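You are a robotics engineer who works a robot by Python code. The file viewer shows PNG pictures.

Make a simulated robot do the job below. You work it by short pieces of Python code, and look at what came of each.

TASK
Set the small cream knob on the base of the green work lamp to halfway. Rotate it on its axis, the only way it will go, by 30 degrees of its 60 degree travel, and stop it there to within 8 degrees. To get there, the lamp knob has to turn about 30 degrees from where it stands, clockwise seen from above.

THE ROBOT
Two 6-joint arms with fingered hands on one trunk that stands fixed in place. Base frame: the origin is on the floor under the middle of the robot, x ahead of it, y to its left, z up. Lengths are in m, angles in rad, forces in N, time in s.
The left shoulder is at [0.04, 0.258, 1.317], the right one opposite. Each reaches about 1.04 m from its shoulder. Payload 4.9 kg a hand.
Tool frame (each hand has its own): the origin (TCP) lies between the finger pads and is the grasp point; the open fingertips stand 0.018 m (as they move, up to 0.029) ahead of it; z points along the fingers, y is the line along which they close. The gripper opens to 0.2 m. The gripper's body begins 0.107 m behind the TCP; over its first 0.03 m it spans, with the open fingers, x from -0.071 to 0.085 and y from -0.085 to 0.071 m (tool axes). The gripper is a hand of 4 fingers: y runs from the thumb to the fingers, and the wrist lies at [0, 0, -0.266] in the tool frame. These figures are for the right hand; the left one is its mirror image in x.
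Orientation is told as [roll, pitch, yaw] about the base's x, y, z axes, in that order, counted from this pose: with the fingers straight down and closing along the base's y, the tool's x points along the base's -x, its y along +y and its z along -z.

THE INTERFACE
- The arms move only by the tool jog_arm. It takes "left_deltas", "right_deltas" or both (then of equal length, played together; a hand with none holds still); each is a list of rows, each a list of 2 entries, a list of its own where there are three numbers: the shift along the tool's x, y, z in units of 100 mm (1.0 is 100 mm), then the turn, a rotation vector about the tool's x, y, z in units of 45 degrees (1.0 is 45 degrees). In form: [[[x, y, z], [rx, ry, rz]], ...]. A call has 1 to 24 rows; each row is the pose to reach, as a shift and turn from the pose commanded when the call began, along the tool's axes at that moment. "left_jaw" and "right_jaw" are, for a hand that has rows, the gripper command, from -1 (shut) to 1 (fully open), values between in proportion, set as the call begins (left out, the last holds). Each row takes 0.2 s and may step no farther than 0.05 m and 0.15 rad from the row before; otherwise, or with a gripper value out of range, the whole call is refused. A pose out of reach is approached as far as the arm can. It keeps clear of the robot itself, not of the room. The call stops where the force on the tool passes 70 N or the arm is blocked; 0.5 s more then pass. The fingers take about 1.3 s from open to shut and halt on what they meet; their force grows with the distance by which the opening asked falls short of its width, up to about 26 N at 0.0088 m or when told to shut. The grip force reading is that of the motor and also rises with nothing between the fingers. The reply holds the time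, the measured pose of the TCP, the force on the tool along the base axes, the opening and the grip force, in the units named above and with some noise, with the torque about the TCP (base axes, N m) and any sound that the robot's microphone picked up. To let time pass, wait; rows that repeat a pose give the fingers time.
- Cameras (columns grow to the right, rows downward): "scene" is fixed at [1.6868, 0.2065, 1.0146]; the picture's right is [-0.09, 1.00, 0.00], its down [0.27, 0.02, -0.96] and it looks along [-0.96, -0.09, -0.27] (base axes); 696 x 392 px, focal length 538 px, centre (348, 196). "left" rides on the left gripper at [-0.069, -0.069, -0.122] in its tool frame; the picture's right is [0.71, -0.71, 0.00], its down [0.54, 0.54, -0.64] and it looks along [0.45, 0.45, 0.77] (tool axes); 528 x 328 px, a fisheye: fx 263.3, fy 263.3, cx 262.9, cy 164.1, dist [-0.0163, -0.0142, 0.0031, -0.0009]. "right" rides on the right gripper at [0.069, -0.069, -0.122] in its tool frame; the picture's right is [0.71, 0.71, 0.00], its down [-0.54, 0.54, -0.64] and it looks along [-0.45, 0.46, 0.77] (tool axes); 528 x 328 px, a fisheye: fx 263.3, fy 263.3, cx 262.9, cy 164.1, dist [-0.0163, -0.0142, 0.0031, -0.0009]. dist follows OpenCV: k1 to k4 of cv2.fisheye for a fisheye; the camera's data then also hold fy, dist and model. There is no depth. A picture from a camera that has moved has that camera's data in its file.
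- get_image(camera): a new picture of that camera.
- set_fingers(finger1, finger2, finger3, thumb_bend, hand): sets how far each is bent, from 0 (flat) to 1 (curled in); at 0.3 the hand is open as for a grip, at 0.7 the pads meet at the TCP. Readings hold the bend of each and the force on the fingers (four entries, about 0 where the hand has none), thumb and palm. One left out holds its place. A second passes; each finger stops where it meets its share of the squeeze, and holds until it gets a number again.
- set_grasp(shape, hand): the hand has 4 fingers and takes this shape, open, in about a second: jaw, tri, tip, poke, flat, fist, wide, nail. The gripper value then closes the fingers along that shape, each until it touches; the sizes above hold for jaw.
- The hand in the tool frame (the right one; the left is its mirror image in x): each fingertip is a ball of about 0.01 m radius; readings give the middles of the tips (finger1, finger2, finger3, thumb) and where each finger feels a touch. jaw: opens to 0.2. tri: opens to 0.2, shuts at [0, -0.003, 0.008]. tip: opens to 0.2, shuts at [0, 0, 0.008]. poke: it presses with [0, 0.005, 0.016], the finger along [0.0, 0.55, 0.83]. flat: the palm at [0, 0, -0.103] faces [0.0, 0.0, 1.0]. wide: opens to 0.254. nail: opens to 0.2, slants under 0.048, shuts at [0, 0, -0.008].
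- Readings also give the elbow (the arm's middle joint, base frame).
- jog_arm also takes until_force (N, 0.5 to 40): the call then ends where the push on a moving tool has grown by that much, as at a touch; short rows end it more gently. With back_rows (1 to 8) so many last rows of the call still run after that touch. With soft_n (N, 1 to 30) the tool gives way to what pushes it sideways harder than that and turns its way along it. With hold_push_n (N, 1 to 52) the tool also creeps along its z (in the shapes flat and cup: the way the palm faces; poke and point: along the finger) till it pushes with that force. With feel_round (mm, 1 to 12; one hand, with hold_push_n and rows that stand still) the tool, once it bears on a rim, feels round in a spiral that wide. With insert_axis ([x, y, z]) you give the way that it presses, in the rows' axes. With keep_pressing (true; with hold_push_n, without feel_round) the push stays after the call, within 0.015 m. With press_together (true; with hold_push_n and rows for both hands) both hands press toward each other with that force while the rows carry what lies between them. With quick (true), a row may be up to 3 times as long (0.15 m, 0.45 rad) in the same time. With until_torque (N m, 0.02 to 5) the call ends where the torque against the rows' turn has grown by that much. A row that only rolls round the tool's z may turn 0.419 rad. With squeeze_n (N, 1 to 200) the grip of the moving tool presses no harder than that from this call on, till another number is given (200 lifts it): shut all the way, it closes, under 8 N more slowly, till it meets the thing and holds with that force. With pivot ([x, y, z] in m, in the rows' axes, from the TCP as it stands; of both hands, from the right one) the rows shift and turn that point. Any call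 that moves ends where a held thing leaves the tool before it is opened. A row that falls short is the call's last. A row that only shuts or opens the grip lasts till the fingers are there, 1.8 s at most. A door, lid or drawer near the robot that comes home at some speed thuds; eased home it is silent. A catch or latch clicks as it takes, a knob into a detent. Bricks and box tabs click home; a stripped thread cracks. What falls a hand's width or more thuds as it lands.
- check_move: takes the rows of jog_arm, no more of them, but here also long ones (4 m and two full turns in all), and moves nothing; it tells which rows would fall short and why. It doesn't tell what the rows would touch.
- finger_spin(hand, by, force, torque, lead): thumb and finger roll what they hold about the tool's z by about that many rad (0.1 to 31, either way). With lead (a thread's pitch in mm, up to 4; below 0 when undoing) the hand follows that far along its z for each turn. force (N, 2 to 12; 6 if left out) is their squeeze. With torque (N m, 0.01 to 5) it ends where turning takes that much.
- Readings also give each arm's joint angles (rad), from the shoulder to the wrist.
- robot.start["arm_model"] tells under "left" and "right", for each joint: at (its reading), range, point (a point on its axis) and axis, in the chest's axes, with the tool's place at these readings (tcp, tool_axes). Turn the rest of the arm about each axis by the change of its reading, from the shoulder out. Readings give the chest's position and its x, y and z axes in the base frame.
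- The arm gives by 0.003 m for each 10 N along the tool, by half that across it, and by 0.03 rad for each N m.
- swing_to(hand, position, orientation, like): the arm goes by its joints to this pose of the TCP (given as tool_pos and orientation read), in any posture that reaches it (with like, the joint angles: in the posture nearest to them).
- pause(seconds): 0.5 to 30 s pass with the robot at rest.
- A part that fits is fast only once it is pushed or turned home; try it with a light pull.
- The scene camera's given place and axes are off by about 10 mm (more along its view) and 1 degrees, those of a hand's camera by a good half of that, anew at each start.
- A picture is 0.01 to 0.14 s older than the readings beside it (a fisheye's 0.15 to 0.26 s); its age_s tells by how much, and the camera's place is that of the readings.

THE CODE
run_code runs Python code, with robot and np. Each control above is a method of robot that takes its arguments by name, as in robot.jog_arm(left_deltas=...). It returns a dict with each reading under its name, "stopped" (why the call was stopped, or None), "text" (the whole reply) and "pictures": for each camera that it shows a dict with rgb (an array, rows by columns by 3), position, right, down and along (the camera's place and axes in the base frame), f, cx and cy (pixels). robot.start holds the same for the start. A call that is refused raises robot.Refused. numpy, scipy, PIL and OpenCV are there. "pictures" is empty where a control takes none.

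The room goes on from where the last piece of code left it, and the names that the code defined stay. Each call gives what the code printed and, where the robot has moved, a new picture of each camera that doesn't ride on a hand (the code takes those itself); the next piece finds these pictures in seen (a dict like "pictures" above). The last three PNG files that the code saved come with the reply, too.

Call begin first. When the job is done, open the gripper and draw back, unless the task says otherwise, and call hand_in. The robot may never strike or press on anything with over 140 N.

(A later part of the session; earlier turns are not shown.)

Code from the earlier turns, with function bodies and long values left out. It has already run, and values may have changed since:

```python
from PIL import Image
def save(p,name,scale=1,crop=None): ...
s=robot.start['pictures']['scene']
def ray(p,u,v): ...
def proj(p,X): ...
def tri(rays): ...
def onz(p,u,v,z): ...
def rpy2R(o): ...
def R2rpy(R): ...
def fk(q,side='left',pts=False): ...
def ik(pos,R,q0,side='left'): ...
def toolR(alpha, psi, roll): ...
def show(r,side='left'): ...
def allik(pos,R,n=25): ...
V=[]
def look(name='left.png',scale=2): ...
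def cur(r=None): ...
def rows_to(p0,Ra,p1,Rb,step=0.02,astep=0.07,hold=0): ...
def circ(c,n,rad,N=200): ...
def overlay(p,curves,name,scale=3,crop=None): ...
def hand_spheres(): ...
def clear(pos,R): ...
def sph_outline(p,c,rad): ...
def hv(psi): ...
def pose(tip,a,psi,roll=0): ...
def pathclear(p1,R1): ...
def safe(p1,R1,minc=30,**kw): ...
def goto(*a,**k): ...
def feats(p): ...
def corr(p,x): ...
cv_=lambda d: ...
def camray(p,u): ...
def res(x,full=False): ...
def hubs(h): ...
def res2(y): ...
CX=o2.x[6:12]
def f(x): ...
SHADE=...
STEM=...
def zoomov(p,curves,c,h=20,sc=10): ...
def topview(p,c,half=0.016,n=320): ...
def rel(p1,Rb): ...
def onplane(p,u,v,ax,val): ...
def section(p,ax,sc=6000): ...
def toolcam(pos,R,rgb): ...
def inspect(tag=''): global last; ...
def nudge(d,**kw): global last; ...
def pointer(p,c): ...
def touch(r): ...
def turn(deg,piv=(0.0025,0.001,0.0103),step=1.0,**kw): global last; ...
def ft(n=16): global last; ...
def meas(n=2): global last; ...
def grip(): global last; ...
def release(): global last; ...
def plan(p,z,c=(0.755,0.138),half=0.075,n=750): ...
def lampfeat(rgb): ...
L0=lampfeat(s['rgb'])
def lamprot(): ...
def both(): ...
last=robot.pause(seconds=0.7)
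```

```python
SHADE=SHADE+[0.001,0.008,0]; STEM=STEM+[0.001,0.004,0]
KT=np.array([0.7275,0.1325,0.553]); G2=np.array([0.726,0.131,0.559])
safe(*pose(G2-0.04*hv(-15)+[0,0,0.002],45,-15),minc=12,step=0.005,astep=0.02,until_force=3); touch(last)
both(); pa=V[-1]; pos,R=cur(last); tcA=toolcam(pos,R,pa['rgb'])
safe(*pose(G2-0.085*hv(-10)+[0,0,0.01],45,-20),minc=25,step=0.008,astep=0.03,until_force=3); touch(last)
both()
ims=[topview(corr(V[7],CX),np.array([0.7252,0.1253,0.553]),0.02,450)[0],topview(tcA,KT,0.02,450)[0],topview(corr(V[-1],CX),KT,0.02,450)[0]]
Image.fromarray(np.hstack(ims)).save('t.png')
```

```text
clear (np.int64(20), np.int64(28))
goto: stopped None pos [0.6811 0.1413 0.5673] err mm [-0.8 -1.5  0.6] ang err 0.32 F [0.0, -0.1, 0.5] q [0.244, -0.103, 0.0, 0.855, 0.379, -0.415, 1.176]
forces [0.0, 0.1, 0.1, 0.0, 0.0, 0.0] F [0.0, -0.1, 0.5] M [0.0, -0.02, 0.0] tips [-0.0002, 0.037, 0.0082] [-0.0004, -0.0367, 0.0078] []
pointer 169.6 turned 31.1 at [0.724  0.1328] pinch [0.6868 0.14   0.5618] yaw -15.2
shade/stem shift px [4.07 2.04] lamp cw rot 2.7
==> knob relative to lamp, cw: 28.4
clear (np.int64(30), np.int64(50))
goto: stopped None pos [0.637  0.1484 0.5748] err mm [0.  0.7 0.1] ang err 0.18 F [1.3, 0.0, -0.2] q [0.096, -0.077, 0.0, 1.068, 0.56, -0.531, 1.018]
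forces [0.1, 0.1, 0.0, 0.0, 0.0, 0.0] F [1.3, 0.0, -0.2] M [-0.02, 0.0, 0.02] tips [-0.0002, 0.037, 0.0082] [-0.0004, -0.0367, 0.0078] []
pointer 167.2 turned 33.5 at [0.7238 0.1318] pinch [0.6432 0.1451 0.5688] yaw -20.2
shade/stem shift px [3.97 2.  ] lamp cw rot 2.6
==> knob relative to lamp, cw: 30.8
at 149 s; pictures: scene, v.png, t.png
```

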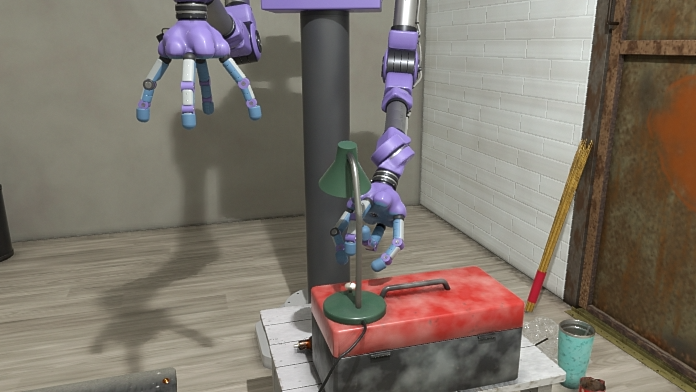

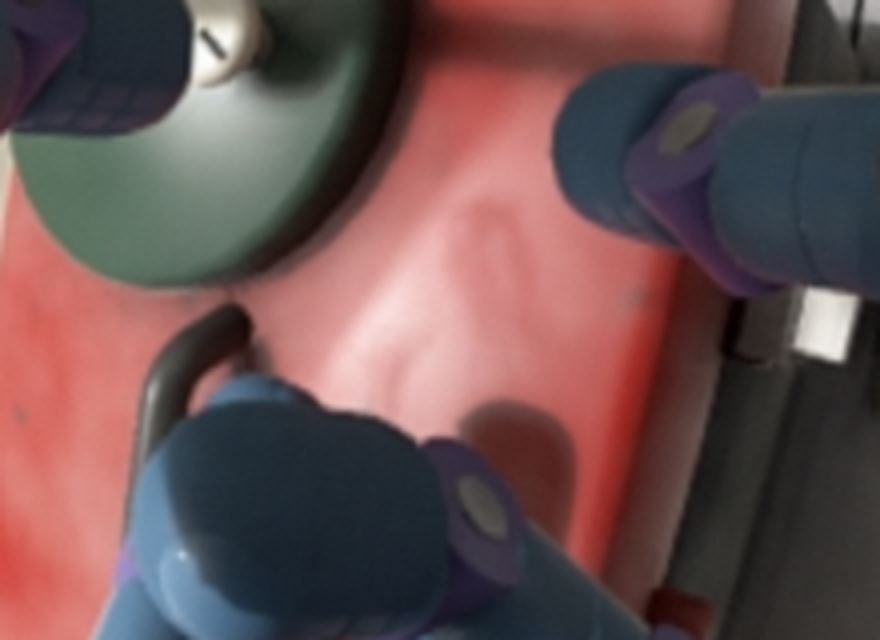

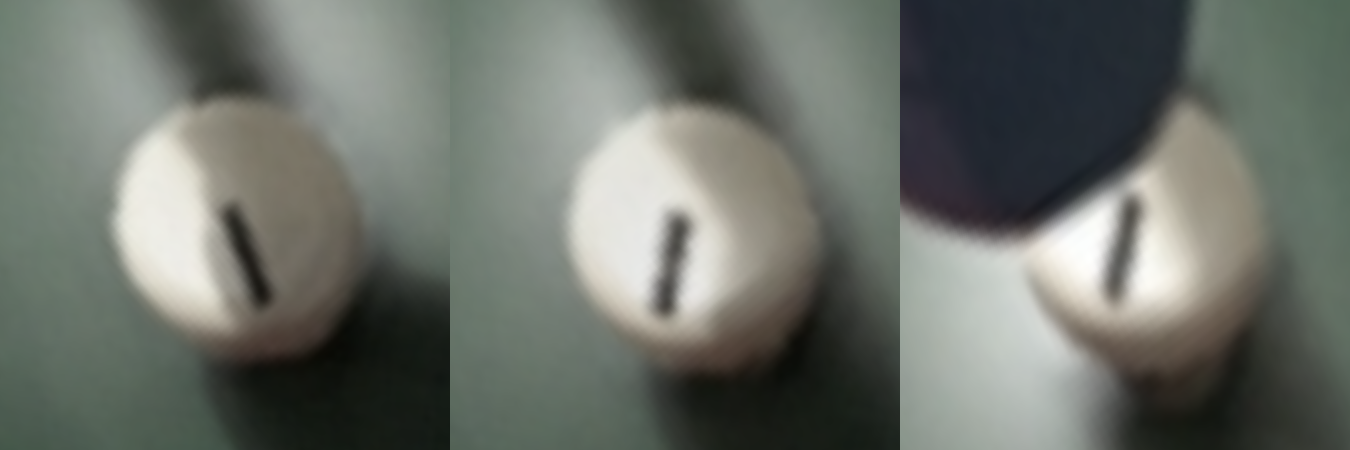

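```python
safe(*pose(np.array([0.57,0.21,0.60]),45,-15),minc=30,step=0.015); 
safe(*pose(np.array([0.53,0.36,0.76]),42,-5),minc=40,step=0.02)
r=robot.set_grasp(shape='jaw',hand='left'); last=robot.pause(seconds=2); show(last)
lamprot()
sc=robot.get_image(camera='scene')['pictures']['scene']
a=np.array(Image.fromarray(s['rgb']).crop((290,130,420,340)).resize((520,840),Image.BICUBIC));b=np.array(Image.fromarray(sc['rgb']).crop((290,130,420,340)).resize((520,840),Image.BICUBIC))
Image.fromarray(np.hstack([a,b])).save('a.png')
```

```text
clear (np.int64(57), np.int64(93))
goto: stopped None pos [0.5642 0.2122 0.6057] err mm [-0.3  0.7  0. ] ang err 0.45 F [-0.9, 0.4, 1.0] q [-0.162, 0.009, 0.0, 1.429, 0.55, -0.613, 1.206]
clear (np.int64(83), np.int64(169))
goto: stopped None pos [0.5244 0.3601 0.766 ] err mm [-0.3 -0.4  0.1] ang err 0.33 F [0.6, 0.0, -0.2] q [-0.363, 0.489, 0.0, 1.965, 0.628, -0.972, 1.962]
t 157.9 stopped None
  tool_pos [0.5245, 0.3602, 0.7657]
  orientation [-0.005, -0.731, -0.08]
  ft_force [-0.2, 0.2, 0.1]
  wrist_torque [-0.02, -0.03, 0.03]
  gripper_width 0.1992
  grip_force 0.1
  bend [0.3, 0.3, 0.3, 0.3]
  finger forces [0.0, 0.1, 0.0, 0.1, 0.0, 0.0]
  fingertips [[-0.1098, 0.0004, 0.009], [-0.0001, 0.1107, 0.0092], [0.1093, 0.0001, 0.0084], [-0.0006, -0.1106, 0.0078]]
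  joint angles [-0.361, 0.487, 0.0, 1.963, 0.627, -0.972, 1.96]
shade/stem shift px [4.07 2.  ] lamp cw rot 2.7
at 158 s; pictures: scene, a.png
```

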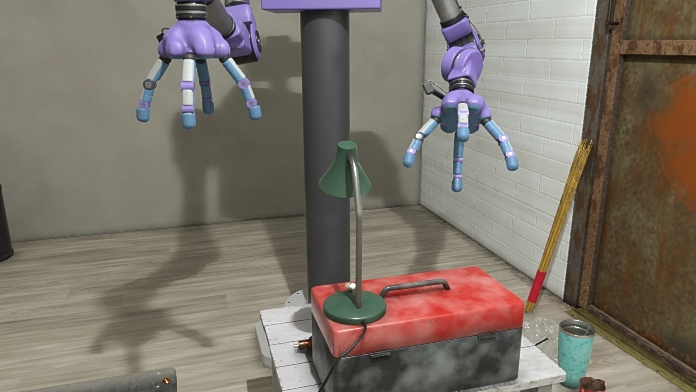

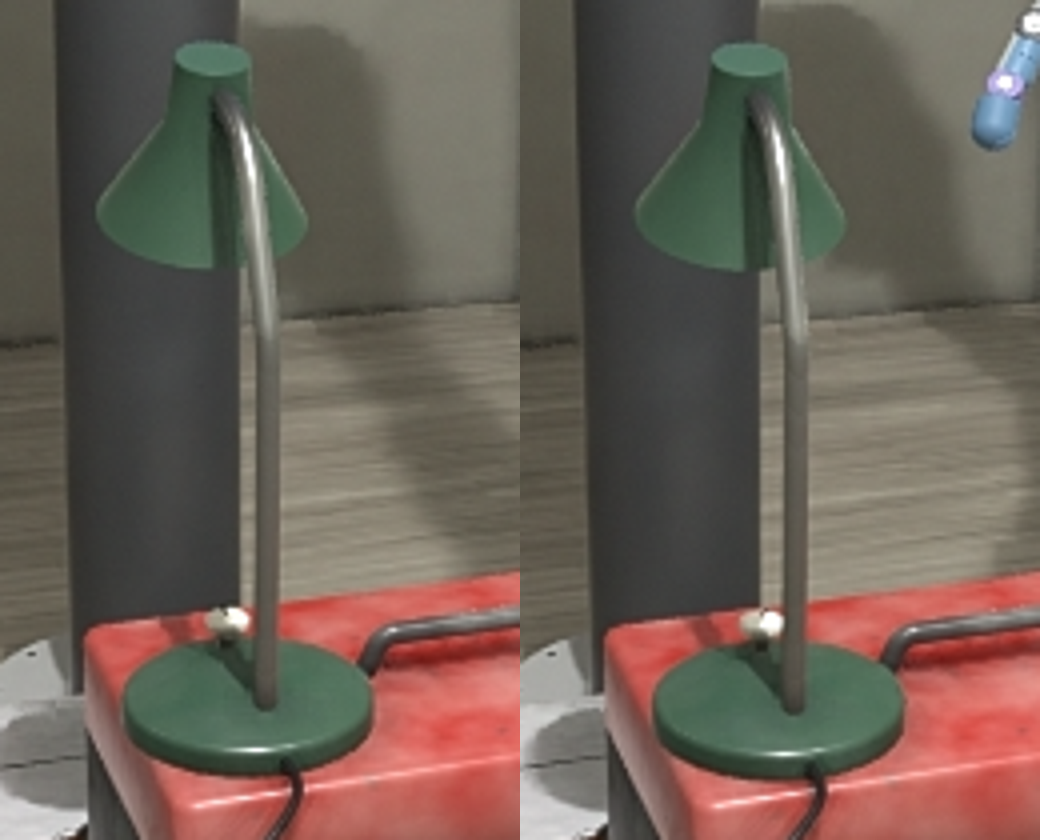

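Request:
hand_in()

```text
Handed in.
```

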